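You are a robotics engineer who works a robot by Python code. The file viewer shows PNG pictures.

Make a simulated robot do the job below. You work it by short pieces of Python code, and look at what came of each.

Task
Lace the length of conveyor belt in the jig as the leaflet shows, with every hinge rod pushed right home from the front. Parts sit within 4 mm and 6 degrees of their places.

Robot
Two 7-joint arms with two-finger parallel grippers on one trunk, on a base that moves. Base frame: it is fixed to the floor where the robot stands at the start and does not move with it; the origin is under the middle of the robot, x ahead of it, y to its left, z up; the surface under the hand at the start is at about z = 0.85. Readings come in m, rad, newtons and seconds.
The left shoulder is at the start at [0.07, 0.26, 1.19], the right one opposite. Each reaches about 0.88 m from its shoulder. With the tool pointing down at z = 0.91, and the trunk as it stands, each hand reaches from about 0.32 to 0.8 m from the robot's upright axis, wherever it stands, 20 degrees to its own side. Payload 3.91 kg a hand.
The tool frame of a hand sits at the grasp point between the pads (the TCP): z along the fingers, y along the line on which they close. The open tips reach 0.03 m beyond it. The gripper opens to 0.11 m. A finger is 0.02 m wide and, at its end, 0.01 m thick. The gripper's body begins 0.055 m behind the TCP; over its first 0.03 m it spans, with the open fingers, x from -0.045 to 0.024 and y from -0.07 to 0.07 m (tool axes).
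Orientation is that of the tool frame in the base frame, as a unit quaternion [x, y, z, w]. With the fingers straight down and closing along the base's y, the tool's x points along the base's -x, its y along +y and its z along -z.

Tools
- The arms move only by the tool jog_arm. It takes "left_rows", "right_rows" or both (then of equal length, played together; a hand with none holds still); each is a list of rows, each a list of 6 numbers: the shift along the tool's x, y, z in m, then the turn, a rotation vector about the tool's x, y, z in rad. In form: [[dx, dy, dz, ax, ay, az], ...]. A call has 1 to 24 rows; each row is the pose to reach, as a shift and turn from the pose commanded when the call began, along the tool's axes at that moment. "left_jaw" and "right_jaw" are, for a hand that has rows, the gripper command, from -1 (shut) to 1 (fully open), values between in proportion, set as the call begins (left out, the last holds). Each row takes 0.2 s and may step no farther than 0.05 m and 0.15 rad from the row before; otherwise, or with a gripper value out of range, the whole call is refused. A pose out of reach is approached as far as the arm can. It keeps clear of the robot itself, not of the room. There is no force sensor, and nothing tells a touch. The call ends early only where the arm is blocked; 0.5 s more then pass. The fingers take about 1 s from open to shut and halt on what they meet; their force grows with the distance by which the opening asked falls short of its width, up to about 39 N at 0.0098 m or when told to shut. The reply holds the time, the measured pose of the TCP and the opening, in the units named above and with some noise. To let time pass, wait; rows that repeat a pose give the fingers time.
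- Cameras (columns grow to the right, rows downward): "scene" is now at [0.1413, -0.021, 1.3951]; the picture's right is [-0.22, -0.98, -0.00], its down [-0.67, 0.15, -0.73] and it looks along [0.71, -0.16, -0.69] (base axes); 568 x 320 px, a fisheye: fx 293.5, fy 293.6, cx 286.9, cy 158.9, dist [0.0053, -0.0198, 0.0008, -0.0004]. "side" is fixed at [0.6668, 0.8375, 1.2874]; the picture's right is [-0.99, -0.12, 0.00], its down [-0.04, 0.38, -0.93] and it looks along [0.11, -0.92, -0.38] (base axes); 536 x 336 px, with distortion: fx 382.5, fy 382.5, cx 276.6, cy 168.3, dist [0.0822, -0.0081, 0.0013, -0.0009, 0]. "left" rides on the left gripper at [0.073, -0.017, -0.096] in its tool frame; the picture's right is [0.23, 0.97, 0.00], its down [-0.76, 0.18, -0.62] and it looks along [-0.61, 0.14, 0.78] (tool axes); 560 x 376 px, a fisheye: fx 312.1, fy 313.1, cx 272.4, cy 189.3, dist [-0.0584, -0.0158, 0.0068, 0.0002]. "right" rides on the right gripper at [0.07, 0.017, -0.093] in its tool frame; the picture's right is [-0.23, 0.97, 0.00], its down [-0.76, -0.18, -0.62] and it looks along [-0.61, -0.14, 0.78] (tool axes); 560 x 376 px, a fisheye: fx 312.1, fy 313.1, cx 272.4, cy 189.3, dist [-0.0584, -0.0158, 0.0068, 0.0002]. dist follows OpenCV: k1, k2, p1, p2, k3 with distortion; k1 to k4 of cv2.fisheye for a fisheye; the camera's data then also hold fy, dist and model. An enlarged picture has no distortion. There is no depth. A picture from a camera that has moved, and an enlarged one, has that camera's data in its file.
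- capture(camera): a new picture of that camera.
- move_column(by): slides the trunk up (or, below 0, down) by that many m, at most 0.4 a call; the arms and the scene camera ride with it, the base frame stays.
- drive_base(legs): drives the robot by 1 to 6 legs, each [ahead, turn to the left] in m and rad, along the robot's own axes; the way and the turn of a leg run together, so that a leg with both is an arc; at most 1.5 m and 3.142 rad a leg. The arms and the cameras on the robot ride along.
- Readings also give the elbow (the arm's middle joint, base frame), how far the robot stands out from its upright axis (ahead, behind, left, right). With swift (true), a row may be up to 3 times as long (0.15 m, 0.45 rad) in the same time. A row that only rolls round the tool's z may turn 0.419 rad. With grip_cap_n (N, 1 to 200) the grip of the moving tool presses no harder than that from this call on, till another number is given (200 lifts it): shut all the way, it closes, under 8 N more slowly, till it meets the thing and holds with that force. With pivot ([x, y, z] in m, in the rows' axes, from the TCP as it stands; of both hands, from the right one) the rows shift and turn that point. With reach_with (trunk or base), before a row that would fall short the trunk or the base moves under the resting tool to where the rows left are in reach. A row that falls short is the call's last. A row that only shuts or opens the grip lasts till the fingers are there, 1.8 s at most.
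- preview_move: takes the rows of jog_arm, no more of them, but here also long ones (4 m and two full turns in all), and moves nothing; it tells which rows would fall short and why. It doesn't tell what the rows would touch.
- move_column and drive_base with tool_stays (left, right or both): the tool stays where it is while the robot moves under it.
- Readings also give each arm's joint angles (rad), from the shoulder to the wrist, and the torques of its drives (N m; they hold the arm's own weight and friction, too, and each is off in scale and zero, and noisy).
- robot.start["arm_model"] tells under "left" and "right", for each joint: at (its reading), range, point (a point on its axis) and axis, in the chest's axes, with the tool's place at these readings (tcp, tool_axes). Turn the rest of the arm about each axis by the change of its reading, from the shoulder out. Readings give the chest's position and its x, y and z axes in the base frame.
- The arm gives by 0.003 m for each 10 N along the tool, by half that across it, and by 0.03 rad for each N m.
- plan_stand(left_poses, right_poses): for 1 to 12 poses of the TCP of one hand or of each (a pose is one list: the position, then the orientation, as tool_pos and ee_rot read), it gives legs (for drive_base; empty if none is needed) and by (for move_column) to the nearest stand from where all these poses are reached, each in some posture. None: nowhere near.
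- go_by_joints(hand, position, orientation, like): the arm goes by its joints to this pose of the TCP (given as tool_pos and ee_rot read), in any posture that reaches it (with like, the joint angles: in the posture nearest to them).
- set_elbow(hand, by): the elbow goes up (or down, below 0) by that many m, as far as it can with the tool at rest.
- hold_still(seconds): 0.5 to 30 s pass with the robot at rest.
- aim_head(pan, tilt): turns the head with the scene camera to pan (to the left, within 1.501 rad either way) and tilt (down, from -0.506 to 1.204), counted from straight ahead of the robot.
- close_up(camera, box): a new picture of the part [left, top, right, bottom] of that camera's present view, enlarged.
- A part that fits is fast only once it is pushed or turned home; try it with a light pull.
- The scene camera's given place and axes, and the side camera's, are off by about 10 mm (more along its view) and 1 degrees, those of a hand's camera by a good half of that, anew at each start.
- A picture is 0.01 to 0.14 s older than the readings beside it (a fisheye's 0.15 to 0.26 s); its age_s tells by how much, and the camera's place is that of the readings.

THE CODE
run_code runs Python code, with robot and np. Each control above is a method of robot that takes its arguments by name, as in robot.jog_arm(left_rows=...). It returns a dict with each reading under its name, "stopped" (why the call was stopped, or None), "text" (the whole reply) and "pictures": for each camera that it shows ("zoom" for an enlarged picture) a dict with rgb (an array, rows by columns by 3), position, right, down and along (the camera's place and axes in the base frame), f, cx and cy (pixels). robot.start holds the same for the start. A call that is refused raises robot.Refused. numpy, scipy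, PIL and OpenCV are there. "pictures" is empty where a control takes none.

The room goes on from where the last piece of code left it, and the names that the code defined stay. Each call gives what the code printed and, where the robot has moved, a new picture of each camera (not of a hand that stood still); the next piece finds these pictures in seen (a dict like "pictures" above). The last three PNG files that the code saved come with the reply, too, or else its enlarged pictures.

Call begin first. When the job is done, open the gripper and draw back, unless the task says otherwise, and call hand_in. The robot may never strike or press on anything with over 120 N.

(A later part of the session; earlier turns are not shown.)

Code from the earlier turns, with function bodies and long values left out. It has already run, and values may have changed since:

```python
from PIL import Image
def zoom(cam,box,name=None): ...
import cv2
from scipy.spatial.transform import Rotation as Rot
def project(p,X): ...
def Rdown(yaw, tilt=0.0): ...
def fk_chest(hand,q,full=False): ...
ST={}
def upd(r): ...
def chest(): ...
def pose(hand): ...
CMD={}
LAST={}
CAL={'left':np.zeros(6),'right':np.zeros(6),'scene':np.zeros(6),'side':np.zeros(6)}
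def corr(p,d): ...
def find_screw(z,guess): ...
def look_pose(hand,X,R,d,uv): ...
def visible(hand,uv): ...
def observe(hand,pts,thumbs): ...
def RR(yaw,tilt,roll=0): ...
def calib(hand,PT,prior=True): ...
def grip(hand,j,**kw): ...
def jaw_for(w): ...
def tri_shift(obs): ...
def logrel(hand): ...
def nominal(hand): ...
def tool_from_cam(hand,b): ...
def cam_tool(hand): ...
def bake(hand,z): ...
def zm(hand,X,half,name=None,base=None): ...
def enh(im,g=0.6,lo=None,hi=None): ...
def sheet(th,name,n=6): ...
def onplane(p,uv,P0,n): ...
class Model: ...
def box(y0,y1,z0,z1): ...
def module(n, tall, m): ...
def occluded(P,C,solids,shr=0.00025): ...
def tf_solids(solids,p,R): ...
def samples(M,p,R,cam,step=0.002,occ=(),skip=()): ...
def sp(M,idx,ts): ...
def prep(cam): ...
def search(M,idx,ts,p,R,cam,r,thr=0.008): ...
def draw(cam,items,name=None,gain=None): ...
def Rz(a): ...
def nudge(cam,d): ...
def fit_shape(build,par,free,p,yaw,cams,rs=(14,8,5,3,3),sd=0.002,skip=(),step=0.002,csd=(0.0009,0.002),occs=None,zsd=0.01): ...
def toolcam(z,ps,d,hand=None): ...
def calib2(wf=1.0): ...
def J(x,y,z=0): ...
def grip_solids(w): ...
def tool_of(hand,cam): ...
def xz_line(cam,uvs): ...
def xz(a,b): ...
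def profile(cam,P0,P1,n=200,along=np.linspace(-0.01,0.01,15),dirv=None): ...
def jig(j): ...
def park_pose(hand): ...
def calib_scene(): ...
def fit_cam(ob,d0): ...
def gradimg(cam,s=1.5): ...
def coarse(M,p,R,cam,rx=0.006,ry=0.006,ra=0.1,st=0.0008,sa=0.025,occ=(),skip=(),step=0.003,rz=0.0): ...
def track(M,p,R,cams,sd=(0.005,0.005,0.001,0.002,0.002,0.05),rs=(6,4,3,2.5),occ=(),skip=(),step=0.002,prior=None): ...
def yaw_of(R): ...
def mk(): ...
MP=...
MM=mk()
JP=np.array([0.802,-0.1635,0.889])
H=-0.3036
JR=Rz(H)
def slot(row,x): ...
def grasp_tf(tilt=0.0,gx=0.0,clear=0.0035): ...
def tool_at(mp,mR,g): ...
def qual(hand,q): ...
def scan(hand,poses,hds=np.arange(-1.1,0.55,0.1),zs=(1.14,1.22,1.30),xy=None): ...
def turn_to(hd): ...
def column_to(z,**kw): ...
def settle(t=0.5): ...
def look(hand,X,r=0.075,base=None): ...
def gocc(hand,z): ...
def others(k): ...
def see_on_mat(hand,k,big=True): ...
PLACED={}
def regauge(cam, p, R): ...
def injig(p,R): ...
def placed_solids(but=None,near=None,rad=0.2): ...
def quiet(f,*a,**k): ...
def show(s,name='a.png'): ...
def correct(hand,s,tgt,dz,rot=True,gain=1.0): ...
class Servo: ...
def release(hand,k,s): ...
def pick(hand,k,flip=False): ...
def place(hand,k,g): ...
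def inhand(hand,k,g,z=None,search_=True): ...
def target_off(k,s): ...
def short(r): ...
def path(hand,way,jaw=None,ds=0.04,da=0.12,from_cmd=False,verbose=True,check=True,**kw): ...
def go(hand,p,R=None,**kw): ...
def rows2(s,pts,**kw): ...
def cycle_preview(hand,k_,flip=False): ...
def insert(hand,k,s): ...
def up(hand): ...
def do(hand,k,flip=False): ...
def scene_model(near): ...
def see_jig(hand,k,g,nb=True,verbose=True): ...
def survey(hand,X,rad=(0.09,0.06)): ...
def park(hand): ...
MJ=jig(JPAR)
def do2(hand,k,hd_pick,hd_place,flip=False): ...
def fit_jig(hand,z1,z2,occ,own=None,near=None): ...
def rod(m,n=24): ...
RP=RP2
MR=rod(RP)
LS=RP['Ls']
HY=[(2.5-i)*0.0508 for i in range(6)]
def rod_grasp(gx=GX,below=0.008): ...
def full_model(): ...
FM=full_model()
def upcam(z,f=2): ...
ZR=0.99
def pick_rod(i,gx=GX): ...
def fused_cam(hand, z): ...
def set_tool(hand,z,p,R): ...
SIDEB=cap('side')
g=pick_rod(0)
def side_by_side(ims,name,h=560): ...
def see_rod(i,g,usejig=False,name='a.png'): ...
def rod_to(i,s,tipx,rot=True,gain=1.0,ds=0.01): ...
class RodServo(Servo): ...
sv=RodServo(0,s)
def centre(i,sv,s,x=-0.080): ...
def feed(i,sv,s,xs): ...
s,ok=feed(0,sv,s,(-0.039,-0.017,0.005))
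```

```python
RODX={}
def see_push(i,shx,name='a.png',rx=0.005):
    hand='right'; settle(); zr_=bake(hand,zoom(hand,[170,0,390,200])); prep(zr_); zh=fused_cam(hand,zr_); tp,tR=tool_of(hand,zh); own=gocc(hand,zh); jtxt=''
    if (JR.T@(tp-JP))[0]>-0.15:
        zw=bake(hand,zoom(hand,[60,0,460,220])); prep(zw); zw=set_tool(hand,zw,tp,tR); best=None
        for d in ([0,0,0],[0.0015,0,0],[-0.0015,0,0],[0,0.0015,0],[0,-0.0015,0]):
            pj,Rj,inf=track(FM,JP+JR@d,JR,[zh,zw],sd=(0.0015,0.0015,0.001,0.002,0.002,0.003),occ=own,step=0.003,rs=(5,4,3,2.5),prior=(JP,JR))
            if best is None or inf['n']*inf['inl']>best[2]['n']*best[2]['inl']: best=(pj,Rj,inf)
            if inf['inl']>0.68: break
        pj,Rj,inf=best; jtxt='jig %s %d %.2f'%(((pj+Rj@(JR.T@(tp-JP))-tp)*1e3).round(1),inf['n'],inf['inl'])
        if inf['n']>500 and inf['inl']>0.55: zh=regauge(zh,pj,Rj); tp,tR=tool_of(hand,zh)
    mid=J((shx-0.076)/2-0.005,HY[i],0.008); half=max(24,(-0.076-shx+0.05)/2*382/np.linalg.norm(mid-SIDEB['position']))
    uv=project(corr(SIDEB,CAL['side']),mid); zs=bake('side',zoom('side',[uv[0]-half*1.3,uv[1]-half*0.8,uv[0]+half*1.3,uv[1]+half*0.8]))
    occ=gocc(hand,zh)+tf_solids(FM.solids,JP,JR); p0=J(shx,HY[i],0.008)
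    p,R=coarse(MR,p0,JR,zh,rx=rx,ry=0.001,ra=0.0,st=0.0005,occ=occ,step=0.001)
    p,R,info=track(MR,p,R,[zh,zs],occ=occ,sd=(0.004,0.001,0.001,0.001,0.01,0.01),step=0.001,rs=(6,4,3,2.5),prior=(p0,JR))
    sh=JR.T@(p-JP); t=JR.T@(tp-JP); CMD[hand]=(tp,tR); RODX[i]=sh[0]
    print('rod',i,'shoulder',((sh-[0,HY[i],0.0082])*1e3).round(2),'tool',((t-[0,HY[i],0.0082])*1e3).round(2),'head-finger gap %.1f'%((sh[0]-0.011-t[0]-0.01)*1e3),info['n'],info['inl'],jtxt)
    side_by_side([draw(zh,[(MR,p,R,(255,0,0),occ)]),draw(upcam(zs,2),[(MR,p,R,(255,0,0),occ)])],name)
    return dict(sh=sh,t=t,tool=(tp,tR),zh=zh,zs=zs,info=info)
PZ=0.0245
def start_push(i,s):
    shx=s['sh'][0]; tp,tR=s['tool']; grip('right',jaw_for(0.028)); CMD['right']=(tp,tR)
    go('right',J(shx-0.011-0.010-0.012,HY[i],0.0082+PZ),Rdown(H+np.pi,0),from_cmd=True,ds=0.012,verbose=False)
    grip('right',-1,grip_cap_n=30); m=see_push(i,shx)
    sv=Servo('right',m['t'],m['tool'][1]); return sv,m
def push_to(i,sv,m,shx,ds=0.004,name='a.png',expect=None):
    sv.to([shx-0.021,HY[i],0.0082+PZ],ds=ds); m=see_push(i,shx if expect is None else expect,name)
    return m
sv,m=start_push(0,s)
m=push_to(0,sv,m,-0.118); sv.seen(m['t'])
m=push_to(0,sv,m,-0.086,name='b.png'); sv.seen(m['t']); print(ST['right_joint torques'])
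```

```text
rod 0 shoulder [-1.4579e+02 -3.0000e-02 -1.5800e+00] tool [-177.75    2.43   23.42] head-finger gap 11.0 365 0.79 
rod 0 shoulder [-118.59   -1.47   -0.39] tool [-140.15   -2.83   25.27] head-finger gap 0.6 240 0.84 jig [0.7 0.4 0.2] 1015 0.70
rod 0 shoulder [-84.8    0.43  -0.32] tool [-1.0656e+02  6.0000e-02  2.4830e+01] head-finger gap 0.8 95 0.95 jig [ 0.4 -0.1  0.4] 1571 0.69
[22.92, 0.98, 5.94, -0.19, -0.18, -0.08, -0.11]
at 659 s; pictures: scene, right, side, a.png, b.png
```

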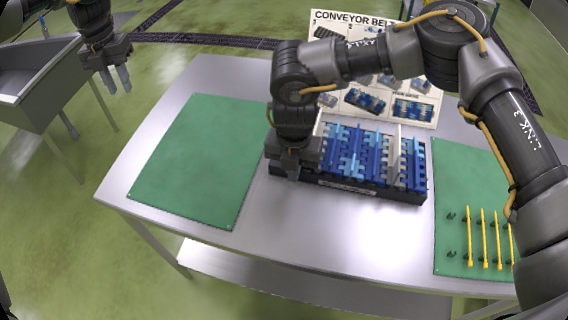

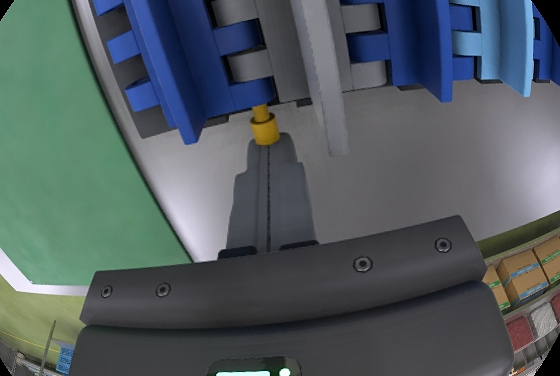

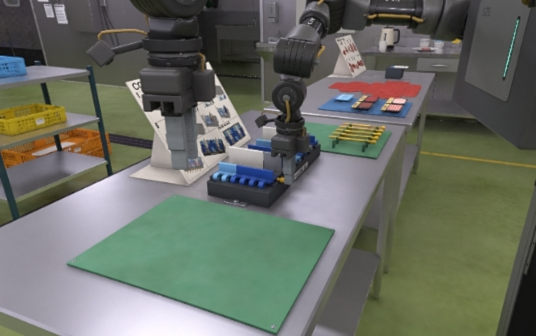

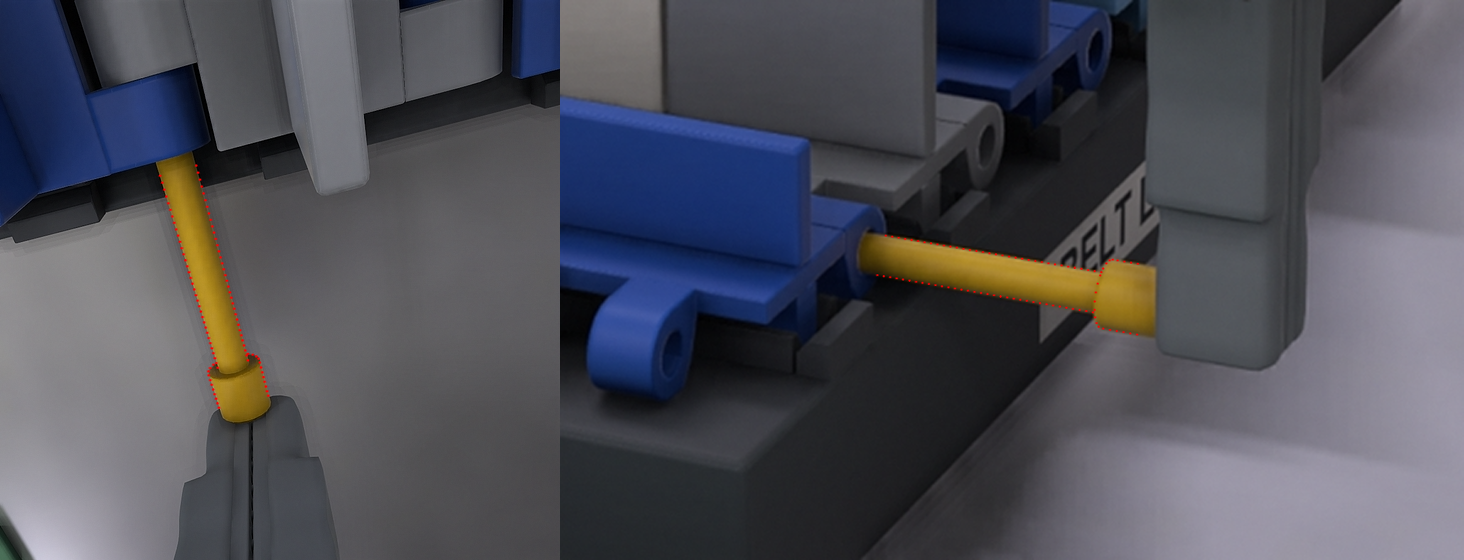

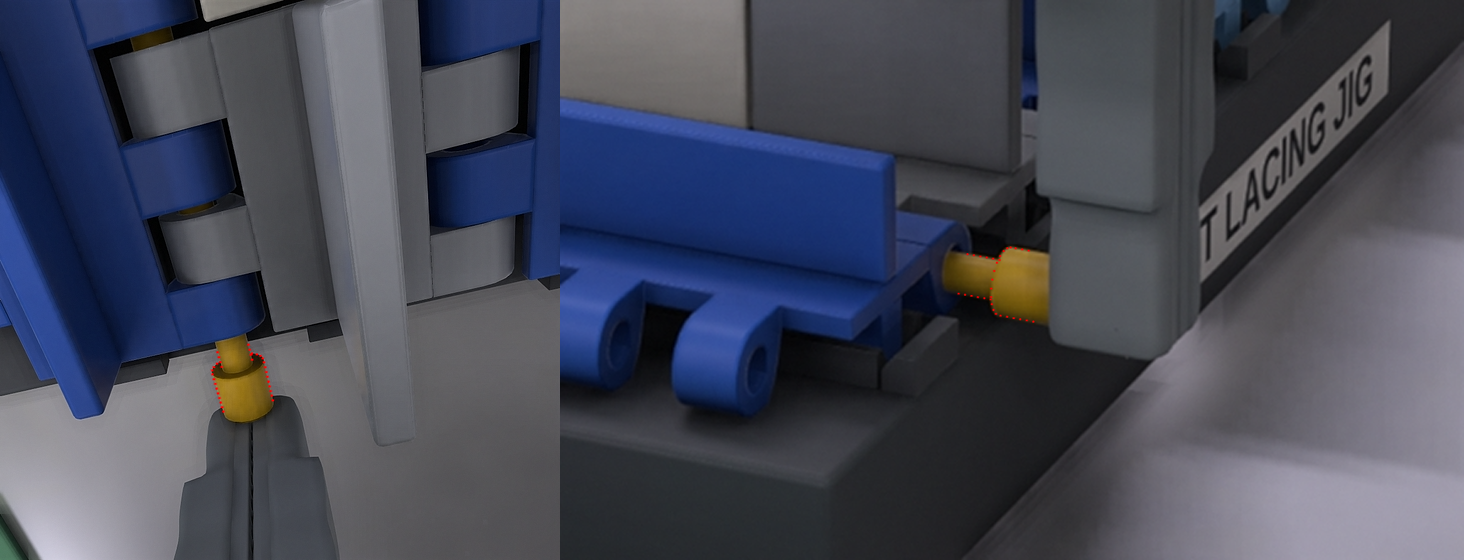

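```python
for x in (-0.080,-0.077,-0.075,-0.073):
    m=push_to(0,sv,m,x,ds=0.002,expect=min(x,-0.0755)); print('   asked',x,ST['right_joint torques'])
```

```text
rod 0 shoulder [-79.66   0.26  -0.45] tool [-101.42   -0.67   24.04] head-finger gap 0.8 64 1.0 jig [ 0.8 -0.4 -0. ] 1792 0.67
   asked -0.08 [22.47, 0.36, 6.16, -0.23, -0.18, -0.05, -0.12]
rod 0 shoulder [-78.     0.15  -0.46] tool [-99.74  -0.9   23.8 ] head-finger gap 0.7 53 0.96 jig [0.3 0.1 0.9] 1809 0.67
   asked -0.077 [22.86, 1.13, 6.2, -0.03, -0.16, -0.03, -0.09]
rod 0 shoulder [-75.5    0.51  -0.45] tool [-96.14   0.38  24.84] head-finger gap -0.4 18 0.89 jig [ 0.6 -0.6 -0. ] 1879 0.66
   asked -0.075 [22.77, 0.86, 6.04, -0.3, -0.14, -0.14, -0.12]
rod 0 shoulder [-77.73   0.51  -0.45] tool [-96.18   0.38  24.7 ] head-finger gap -2.6 34 0.76 jig [ 0.8 -0.4  0.2] 1844 0.67
   asked -0.073 [23.47, 1.01, 5.98, -1.24, -0.1, -0.58, -0.13]
at 664 s; pictures: scene, right, side, a.png
```

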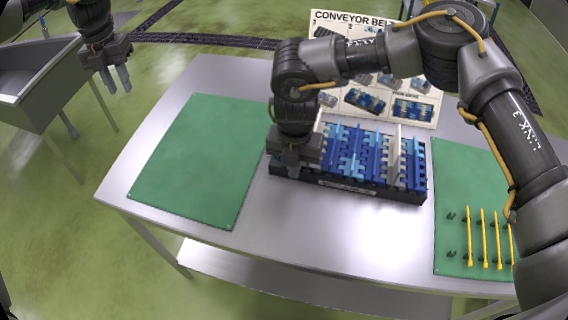

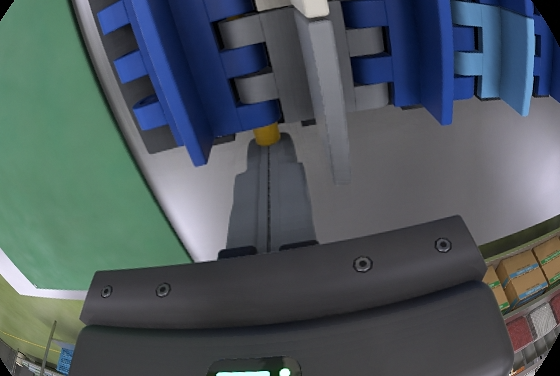

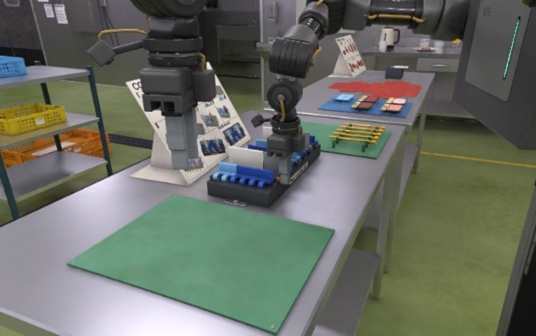

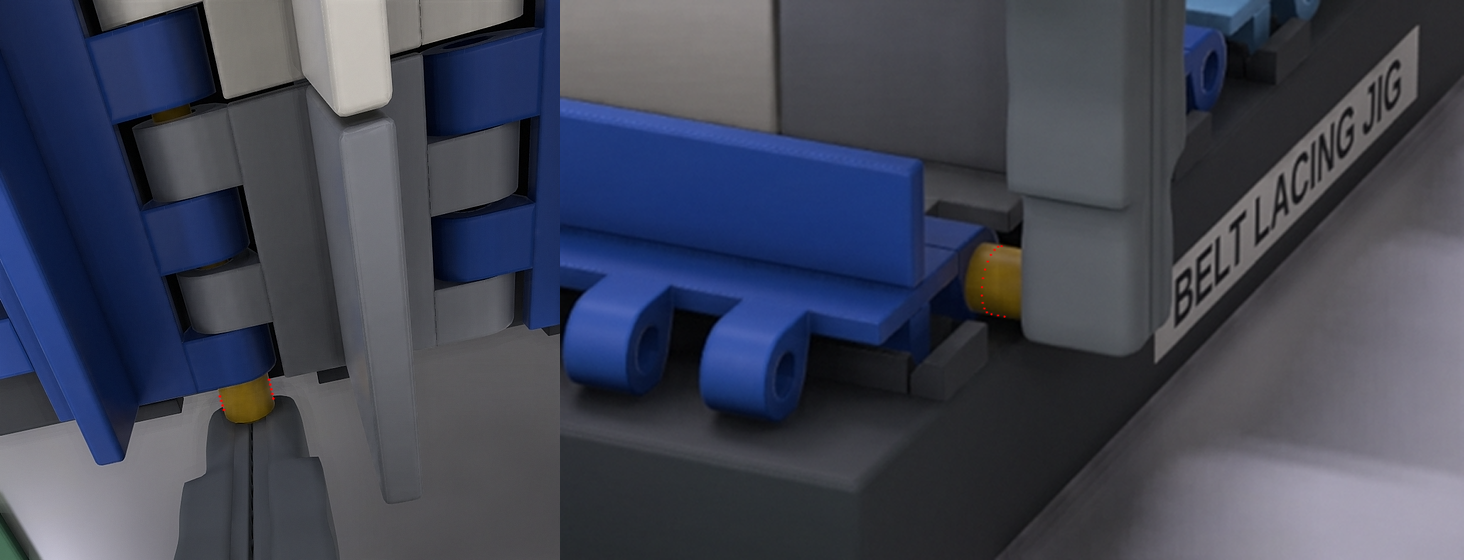

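```python
def tq(hand='right',n=3):
    return np.mean([upd(robot.hold_still(seconds=0.5))[hand+'_joint torques'] for i in range(n)],0)
def force_x(t0,t1,hand='right'):
    p,R,pts,axs=fk_chest(hand,ST[hand+'_joint angles'],True); cR=chest()[1]; pc=p+R[:,2]*0.025
    j=np.cross(axs,pc-pts)@(cR.T@JR[:,0]); w=1/np.array([1.0,1.0,0.6,0.6,0.15,0.15,0.15])**2; d=np.array(t1)-np.array(t0)
    return (w*j*d).sum()/(w*j*j).sum(),j.round(2),d.round(2)
T0=np.array([22.7,0.8,6.13,-0.15,-0.17,-0.05,-0.11])
print(force_x(T0,tq()))
for x in (-0.071,-0.069):
    m=push_to(0,sv,m,x,ds=0.002,expect=-0.0746); print('   asked',x,force_x(T0,tq()))
```

```text
(np.float64(2.334885211153331), array([ 0.34,  0.33, -0.14, -0.35, -0.06, -0.21, -0.  ]), array([ 1.04,  0.48, -0.17, -1.06,  0.08, -0.53, -0.  ]))
rod 0 shoulder [-74.6    0.32  -0.27] tool [-95.82   0.14  25.17] head-finger gap 0.2 17 0.82 jig [ 0.8 -0.3 -0. ] 1831 0.67
   asked -0.071 (np.float64(6.484154896890726), array([ 0.34,  0.33, -0.14, -0.35, -0.06, -0.21, -0.  ]), array([ 2.56,  1.81, -0.6 , -2.64, -0.13, -1.4 ,  0.  ]))
rod 0 shoulder [-74.6    0.24  -0.39] tool [-9.565e+01 -1.000e-02  2.516e+01] head-finger gap 0.1 16 0.81 jig [ 0.9 -0.2 -0.1] 1837 0.66
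   asked -0.069 (np.float64(8.561000917733626), array([ 0.34,  0.33, -0.14, -0.35, -0.05, -0.21, -0.  ]), array([ 3.2 ,  2.7 , -1.27, -3.34, -0.44, -1.77,  0.01]))
at 671 s; pictures: scene, side, a.png
```

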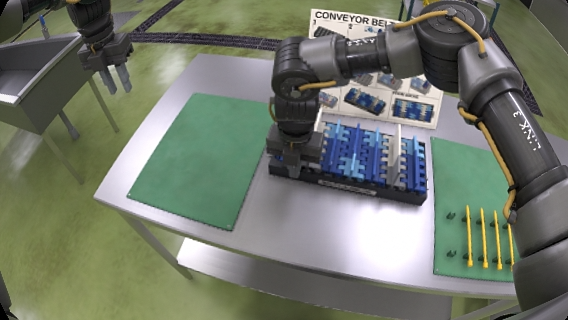

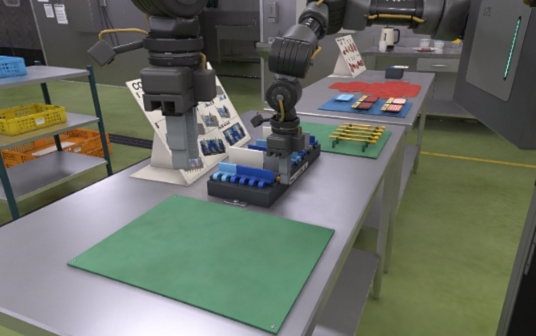

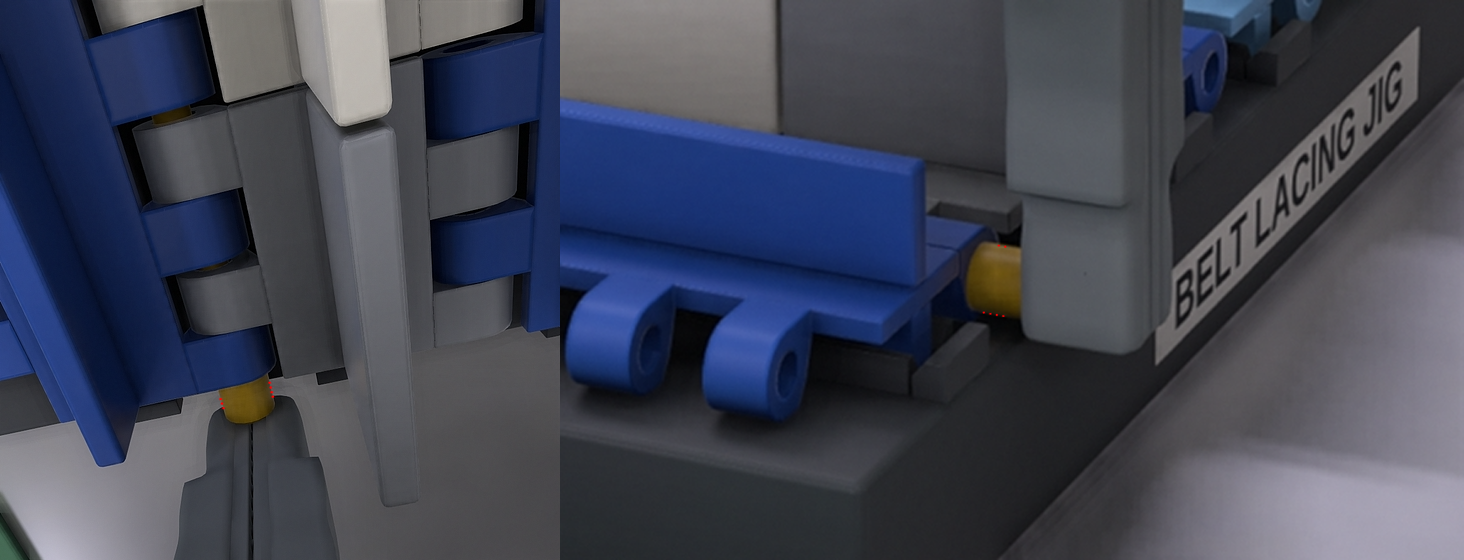

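```python
def back_off(i,sv):
    sv.to([-0.115,HY[i],0.0082+PZ],ds=0.006)
def inspect_head(i,name='a.png'):
    X=J(-0.078,HY[i],0.008); R=RR(0,-0.3); p=look_pose('right',X,R,0.16,(285,70)); p0,R0=pose('right')
    path('right',[(np.r_[p0[:2],max(p0[2],0.95)],R0),(p,R)],verbose=False); settle()
    z=zm('right',X,36); zs=zm('side',X,16,base=SIDEB); side_by_side([enh(z['rgb'],0.7,0,220),enh(zs['rgb'],0.7,0,220)],name); return z
back_off(0,sv); z=inspect_head(0); print(pose('right')[0])
```

```text
[0.7309 0.0075 0.9461]
at 674 s; pictures: scene, right, side, a.png
```

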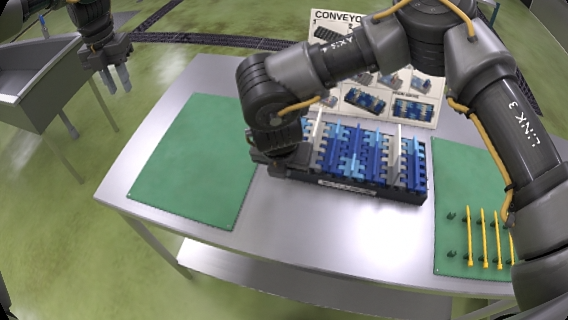

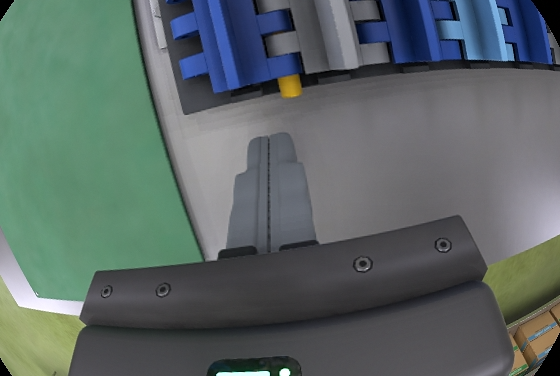

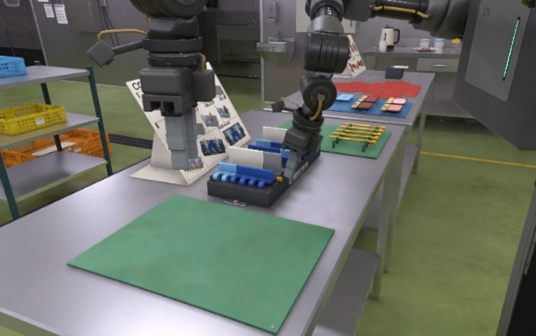

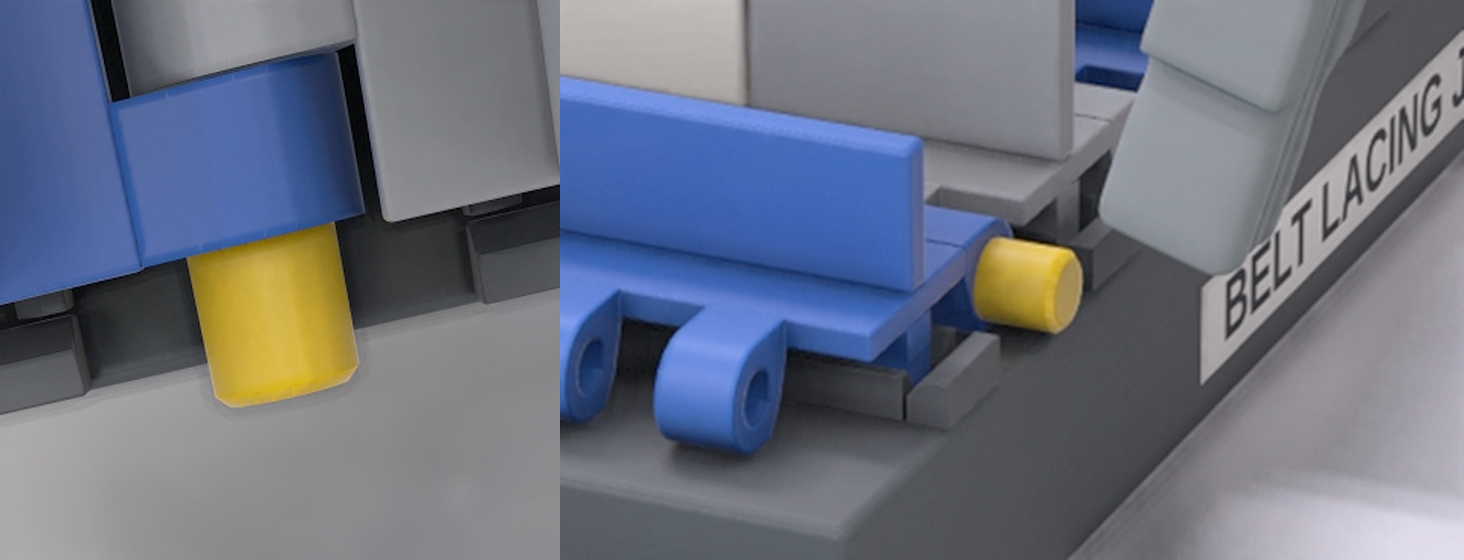

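```python
FRONT=['D1','G1','D3','L3','D2','G2','D5']
def head_gap(i,z,name=None):
    X=J(-0.078,HY[i],0.008); k=FRONT[i]; M=MM[k[0]]
    zw=look('right',X+JR@[0.01,0.01,0],0.045); 
    for a in('position','right','down','along'): zw[a]=z[a]
    own=gocc('right',z); best=None
    for d in ([0,0,0],[0.0015,0,0],[-0.0015,0,0],[0,0.0015,0],[0,-0.0015,0]):
        pj,Rj,inf=track(FM,JP+JR@d,JR,[zw],sd=(0.0015,0.0015,0.001,0.002,0.002,0.003),occ=own,step=0.002,rs=(8,5,4,3),prior=(JP,JR))
        if best is None or inf['n']*inf['inl']>best[2]['n']*best[2]['inl']: best=(pj,Rj,inf)
    z=regauge(z,*best[:2]); zw=regauge(zw,*best[:2]); own=gocc('right',z)
    oc=own+placed_solids(k)+tf_solids(MJ.solids,JP,JR)
    mp,mR,im=track(M,*PLACED[k],[zw,z],sd=(0.002,0.001,0.0003,0.003,0.003,0.01),occ=oc,step=0.001,rs=(10,7,5,3))
    half=(0.0508 if k[0]=='D' else 0.0254)-(MP['slot']-MP['kw'])/2; face=JR.T@(mp+mR@[-half,-0.0254,0]-JP)
    p0=J(face[0],face[1],face[2]-0.0004); oc=own+tf_solids(M.solids,mp,mR)
    p,R,ir=track(MR,p0,JR,[z,zw],sd=(0.003,0.001,0.0002,0.001,0.003,0.003),occ=oc,step=0.0007,rs=(14,10,6,3),skip=('shaft','cone','tip'))
    sh=JR.T@(p-JP); print('hinge',i,'face %.2f shoulder %.2f gap %.2f mm'%(face[0]*1e3,sh[0]*1e3,(face[0]-sh[0])*1e3),'z %.1f'%(face[2]*1e3),im['n'],im['inl'],ir['n'],ir['inl'])
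    return draw(z,[(M,mp,mR,(0,255,0),own+placed_solids(k)),(MR,p,R,(255,0,0),oc)],name)
head_gap(0,z,'a.png');
```

```text
hinge 0 face -74.73 shoulder -74.97 gap 0.23 mm z 8.2 770 0.69 108 0.64
at 674 s; pictures: a.png
```

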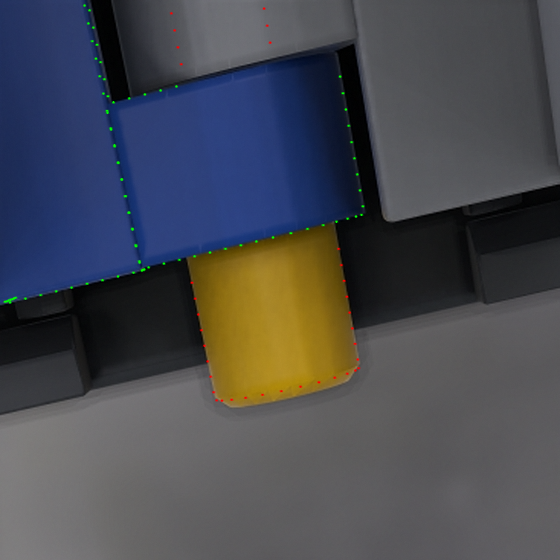

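```python
PLACED['D1']=(J(-0.0244,0.1524,0.0082),JR); FM=full_model()
def lift_clear():
    p0,R0=pose('right'); j=JR.T@(p0-JP); j[0]=min(j[0],-0.125); 
    path('right',[(J(*j),R0),(np.r_[J(*j)[:2],ZR],R0)],verbose=False)
def do_rod(i,hd_pick,hd_ins):
    turn_to(hd_pick); g=pick_rod(i)
    if not g: print('pick failed'); return False
    go('right',np.r_[CMD['right'][0][:2],ZR],from_cmd=True,verbose=False)
    turn_to(hd_ins); LAST['g']=g
    return lace(i,g)
def lace(i,g):
    tp,tR=tool_at(J(-0.076-0.018-LS,HY[i],0.0082),JR,g)
    if not path('right',[(np.r_[tp[:2],ZR],tR),(tp+[0,0,0.02],tR),(tp,tR)],verbose=False): return False
    s=see_rod(i,g); LAST['s']=s
    if s['info']['inl']<0.75: print('poor fit'); return False
    rod_to(i,s,-0.084); s=see_rod(i,s['g'])
    if np.abs(s['ax'][1:]).max()>0.009: rod_to(i,s,-0.083); s=see_rod(i,s['g'])
    sv=RodServo(i,s); s=centre(i,sv,s); LAST['s']=s; LAST['sv']=sv
    if np.abs(s['mouth'][1:]).max()>0.0013 or s['info']['inl']<0.75: print('not centred'); return False
    s,ok=feed(i,sv,s,(-0.062,-0.039,-0.017,0.005)); LAST['s']=s
    if not ok: return False
    return finish(i,s)
def finish(i,s):
    sv,m=start_push(i,s); LAST['sv']=sv
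    for x in (-0.12,-0.098,-0.083):
        m=push_to(i,sv,m,x,name='b.png')
        if m['t'][0]<x-0.021-0.005: print('stuck'); return False
        sv.seen(m['t'])
    t0=tq(n=2)
    m=push_to(i,sv,m,-0.074,ds=0.002,expect=-0.0752,name='b.png'); print('   force %.1f'%force_x(t0,tq(n=2))[0])
    m=push_to(i,sv,m,-0.067,ds=0.002,expect=-0.0747,name='b.png'); print('   force %.1f'%force_x(t0,tq(n=2))[0])
    back_off(i,sv)
    X=J(-0.078,HY[i],0.008); R=RR(0,-0.3); p=look_pose('right',X,R,0.19,(285,50)); p0,R0=pose('right')
    path('right',[(np.r_[p0[:2],0.975],R0),(p,R)],verbose=False); settle(); z=zm('right',X,30); im=head_gap(i,z)
    side_by_side([im,enh(zm('side',X,16,base=SIDEB)['rgb'],0.7,0,220)],'c.png'); lift_clear(); return True
lift_clear()
print(do_rod(1,0.0,0.0))
```

```text
base [0.2224, 0.0299, -0.0]
rod 1 [ 0.3 -0.4 -0.4] -0.3003 334 0.99
rod 1 [ 0.4  1.4 -0.4] -0.3035 353 0.99
width 0.0057
base [0.2224, 0.0299, -0.0]
rod 1 tip x -97.0 at mouth [2.7  4.05] at grip [1.82 3.46] dir [0.0071 0.0047] grip [47.8 -0.4 21.5] 487 0.95 
rod 1 tip x -82.4 at mouth [-3.13 -0.03] at grip [-2.79 -0.47] dir [-0.0031  0.004 ] grip [47.6 -0.3 20.8] 486 0.93 
rod 1 tip x -80.5 at mouth [ 0.04 -0.15] at grip [ 0.39 -0.57] dir [-0.0033  0.0039] grip [47.3 -0.3 20.9] 488 0.93 
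rod 1 tip x -61.5 at mouth [-0.16  0.8 ] at grip [-0.05  0.34] dir [-0.0012  0.0051] grip [47.2 -0.2 20.5] 441 0.98 
rod 1 tip x -39.3 at mouth [1.79 0.02] at grip [ 2.07 -0.4 ] dir [-0.0042  0.0063] grip [47.3 -0.2 20.3] 351 0.98 jig [0.7 0.8 0.8] 716 0.58 (unused)
rod 1 tip x -18.0 at mouth [0.17 0.45] at grip [0.33 0.23] dir [-0.0035  0.0048] grip [47.  -0.3 21.5] 263 0.97 jig [ 0.1 -0.1  1. ] 1181 0.63 (unused)
rod 1 tip x 6.5 at mouth [-1.24 -0.51] at grip [-1.16 -0.6 ] dir [-0.0034  0.0038] grip [46.8 -0.4 21.2] 160 0.96 jig [ 0.1 -1.3  0.5] 1624 0.62 (unused)
rod 1 shoulder [-144.74   -0.69   -1.5 ] tool [-177.74    0.69   24.13] head-finger gap 12.0 371 0.84 
rod 1 shoulder [-121.66   -0.49   -0.15] tool [-143.23    1.11   26.03] head-finger gap 0.6 246 0.92 jig [ 0.4 -0.4  0.9] 941 0.57
rod 1 shoulder [-98.29  -0.27  -0.  ] tool [-120.21    1.34   23.9 ] head-finger gap 0.9 151 0.83 jig [-0.1 -0.5  0.8] 1364 0.63
rod 1 shoulder [-82.31  -0.64  -0.26] tool [-104.35   -0.73   25.21] head-finger gap 1.0 87 0.77 jig [ 1.2 -0.4 -0.9] 1767 0.59
rod 1 shoulder [-73.63  -0.4   -0.46] tool [-96.64  -0.15  24.78] head-finger gap 2.0 39 0.9 jig [ 1.8 -0.6  0.6] 1829 0.58
   force 1.8
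rod 1 shoulder [-73.48  -0.45  -0.51] tool [-96.05  -0.32  24.79] head-finger gap 1.6 36 0.78 jig [ 1.3 -0.3  0.6] 1763 0.57
   force 16.5
hinge 1 face -75.36 shoulder -76.25 gap 0.90 mm z 7.8 850 0.54 146 0.79
True
at 724 s; pictures: scene, right, side, a.png, b.png, c.png
```

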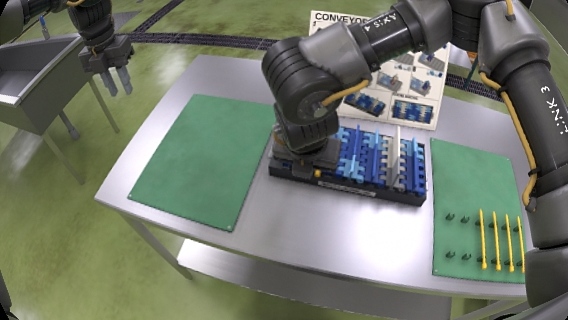

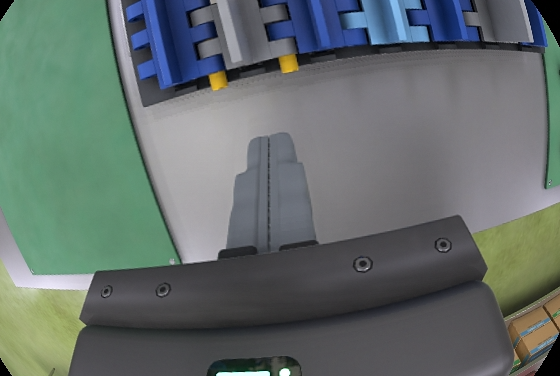

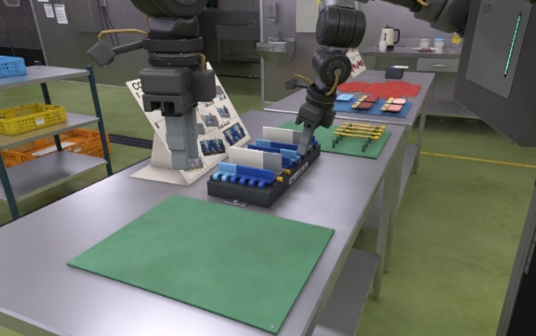

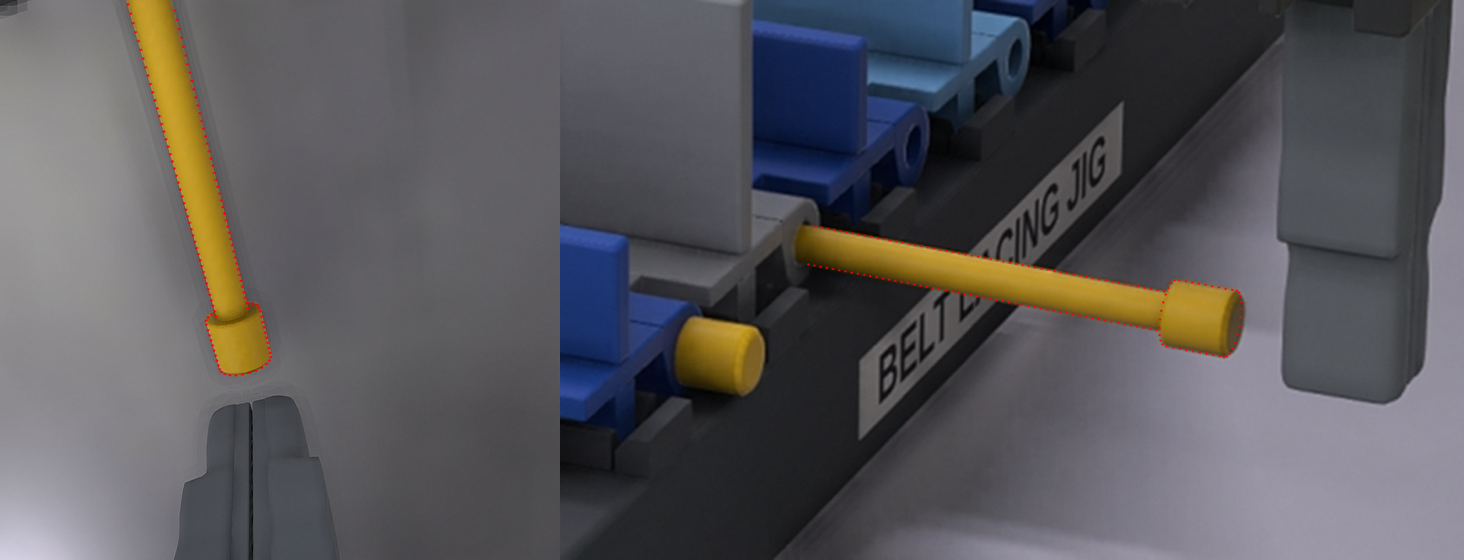

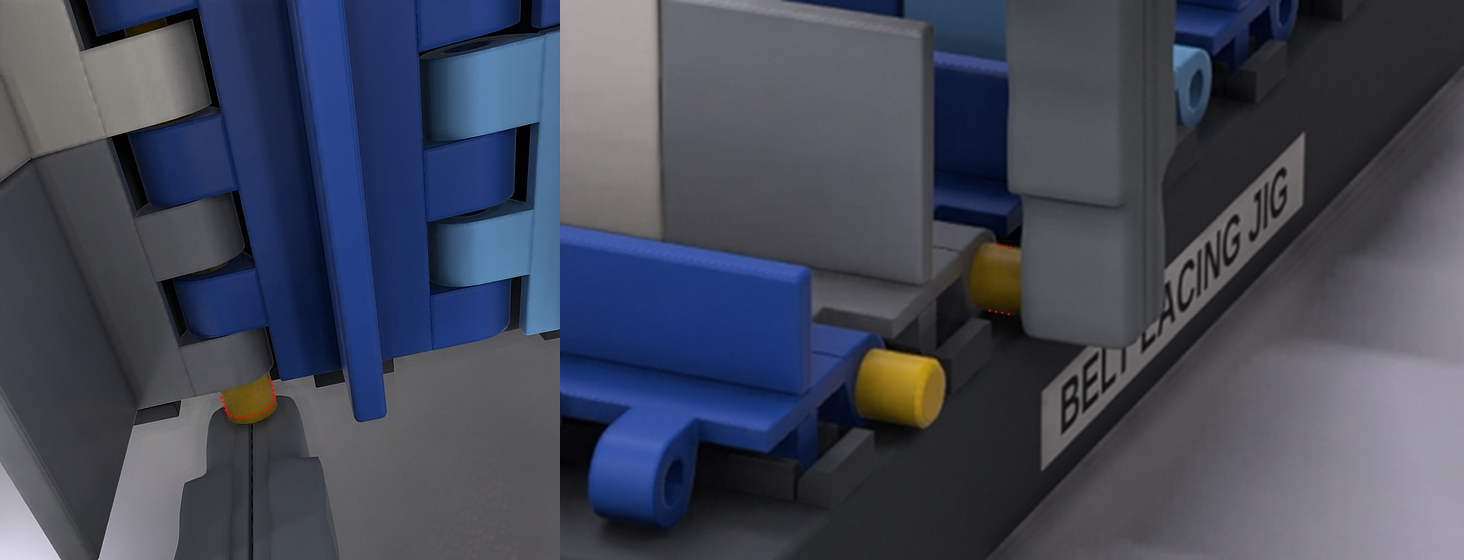

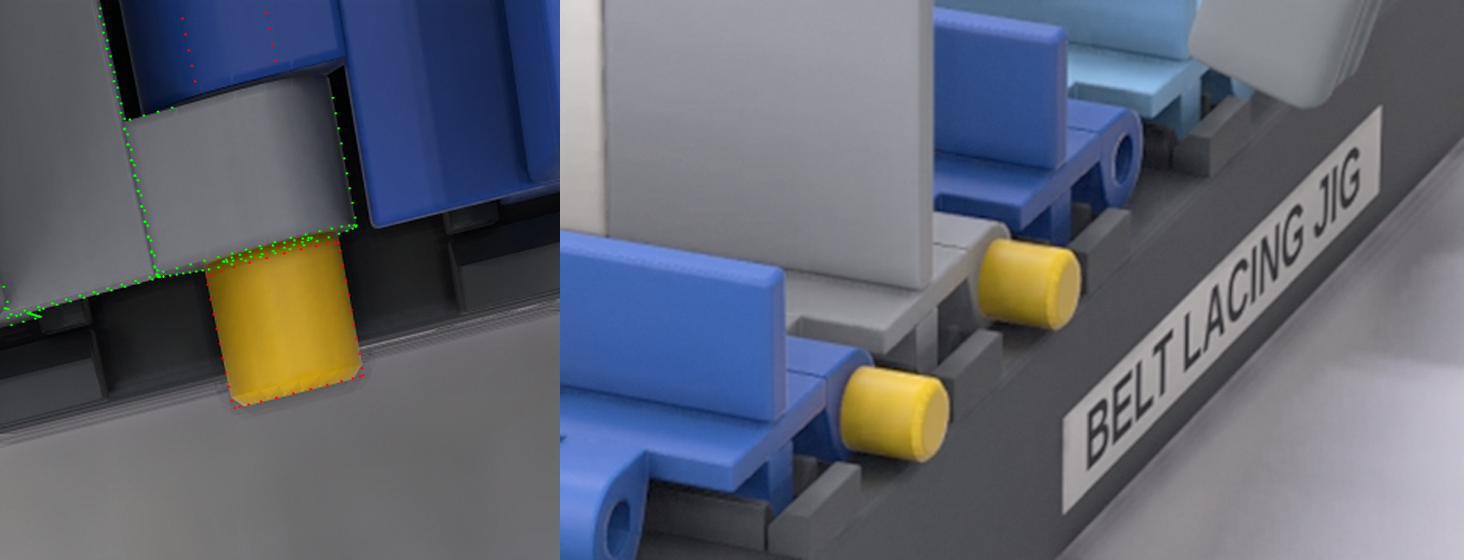

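```python
RP['lh']=0.0118; MR=rod(RP)
PLACED['G1']=(J(-0.0501,0.1015,0.0082),JR); FM=full_model()
print(do_rod(2,-0.1,-0.1))
```

```text
base [0.2199, 0.0275, -0.096]
rod 2 [ 0.3  0.5 -0.2] -0.303 356 0.98
rod 2 [ 0.3  0.7 -0.5] -0.2997 331 0.99
width 0.0059
base [0.2199, 0.0275, -0.096]
rod 2 tip x -96.6 at mouth [5.89 0.9 ] at grip [5.14 0.36] dir [0.0061 0.0043] grip [48.2 -0.4 21.4] 488 0.91 
rod 2 tip x -84.1 at mouth [-0.25 -0.45] at grip [-0.03 -0.  ] dir [-0.0019 -0.004 ] grip [47.6 -0.3 21.3] 489 0.9 
rod 2 tip x -78.9 at mouth [0.45 0.52] at grip [0.61 0.9 ] dir [-0.0015 -0.0036] grip [46.8 -0.3 21.4] 488 0.94 
rod 2 tip x -62.1 at mouth [-0.42 -0.  ] at grip [-0.4   0.31] dir [-0.0003 -0.0034] grip [47.5 -0.4 21.6] 442 0.95 
rod 2 tip x -39.2 at mouth [0.99 1.41] at grip [0.88 1.67] dir [ 0.0016 -0.0038] grip [47.  -0.3 21. ] 349 0.93 jig [ 0.8 -1.   1.1] 817 0.65 (unused)
rod 2 tip x -16.0 at mouth [-0.27  0.23] at grip [-0.55  0.13] dir [0.0063 0.0022] grip [46.8 -0.1 20.2] 253 0.89 jig [ 0.8 -0.8 -0.4] 1243 0.65 (unused)
rod 2 tip x 5.6 at mouth [-0.51  0.27] at grip [-0.72  0.09] dir [0.0091 0.0076] grip [46.7 -0.1 20.9] 165 0.85 jig [ 0.8 -1.  -0.1] 1804 0.60 (unused)
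rod 2 shoulder [-145.69   -1.38   -1.96] tool [-178.12   -1.03   23.51] head-finger gap 11.4 370 0.87 
rod 2 shoulder [-1.2063e+02  1.1000e-01  1.1000e-01] tool [-142.58    1.51   24.25] head-finger gap 1.0 242 0.89 jig [ 1.4 -2.   0.3] 1007 0.61
rod 2 shoulder [-9.901e+01 -3.100e-01 -1.000e-02] tool [-120.5    -0.45   25.93] head-finger gap 0.5 149 0.87 jig [ 1.3 -1.2 -0.9] 1457 0.60
rod 2 shoulder [-81.46   0.74  -0.13] tool [-103.85    0.94   25.27] head-finger gap 1.4 71 0.94 jig [ 1.1 -0.9 -0.6] 1897 0.61
rod 2 shoulder [-75.2    0.23  -0.19] tool [-97.14  -0.53  24.93] head-finger gap 0.9 20 0.85 jig [ 1.5 -1.3  0. ] 1942 0.62
   force 4.6
rod 2 shoulder [-74.7    0.25  -0.21] tool [-95.86  -0.57  24.95] head-finger gap 0.2 13 0.85 jig [ 1.3 -1.3 -0.7] 1841 0.59
   force 16.4
hinge 2 face -76.20 shoulder -74.07 gap -2.13 mm z 8.4 693 0.49 91 0.78
True
at 773 s; pictures: scene, right, left, side, a.png, b.png, c.png
```

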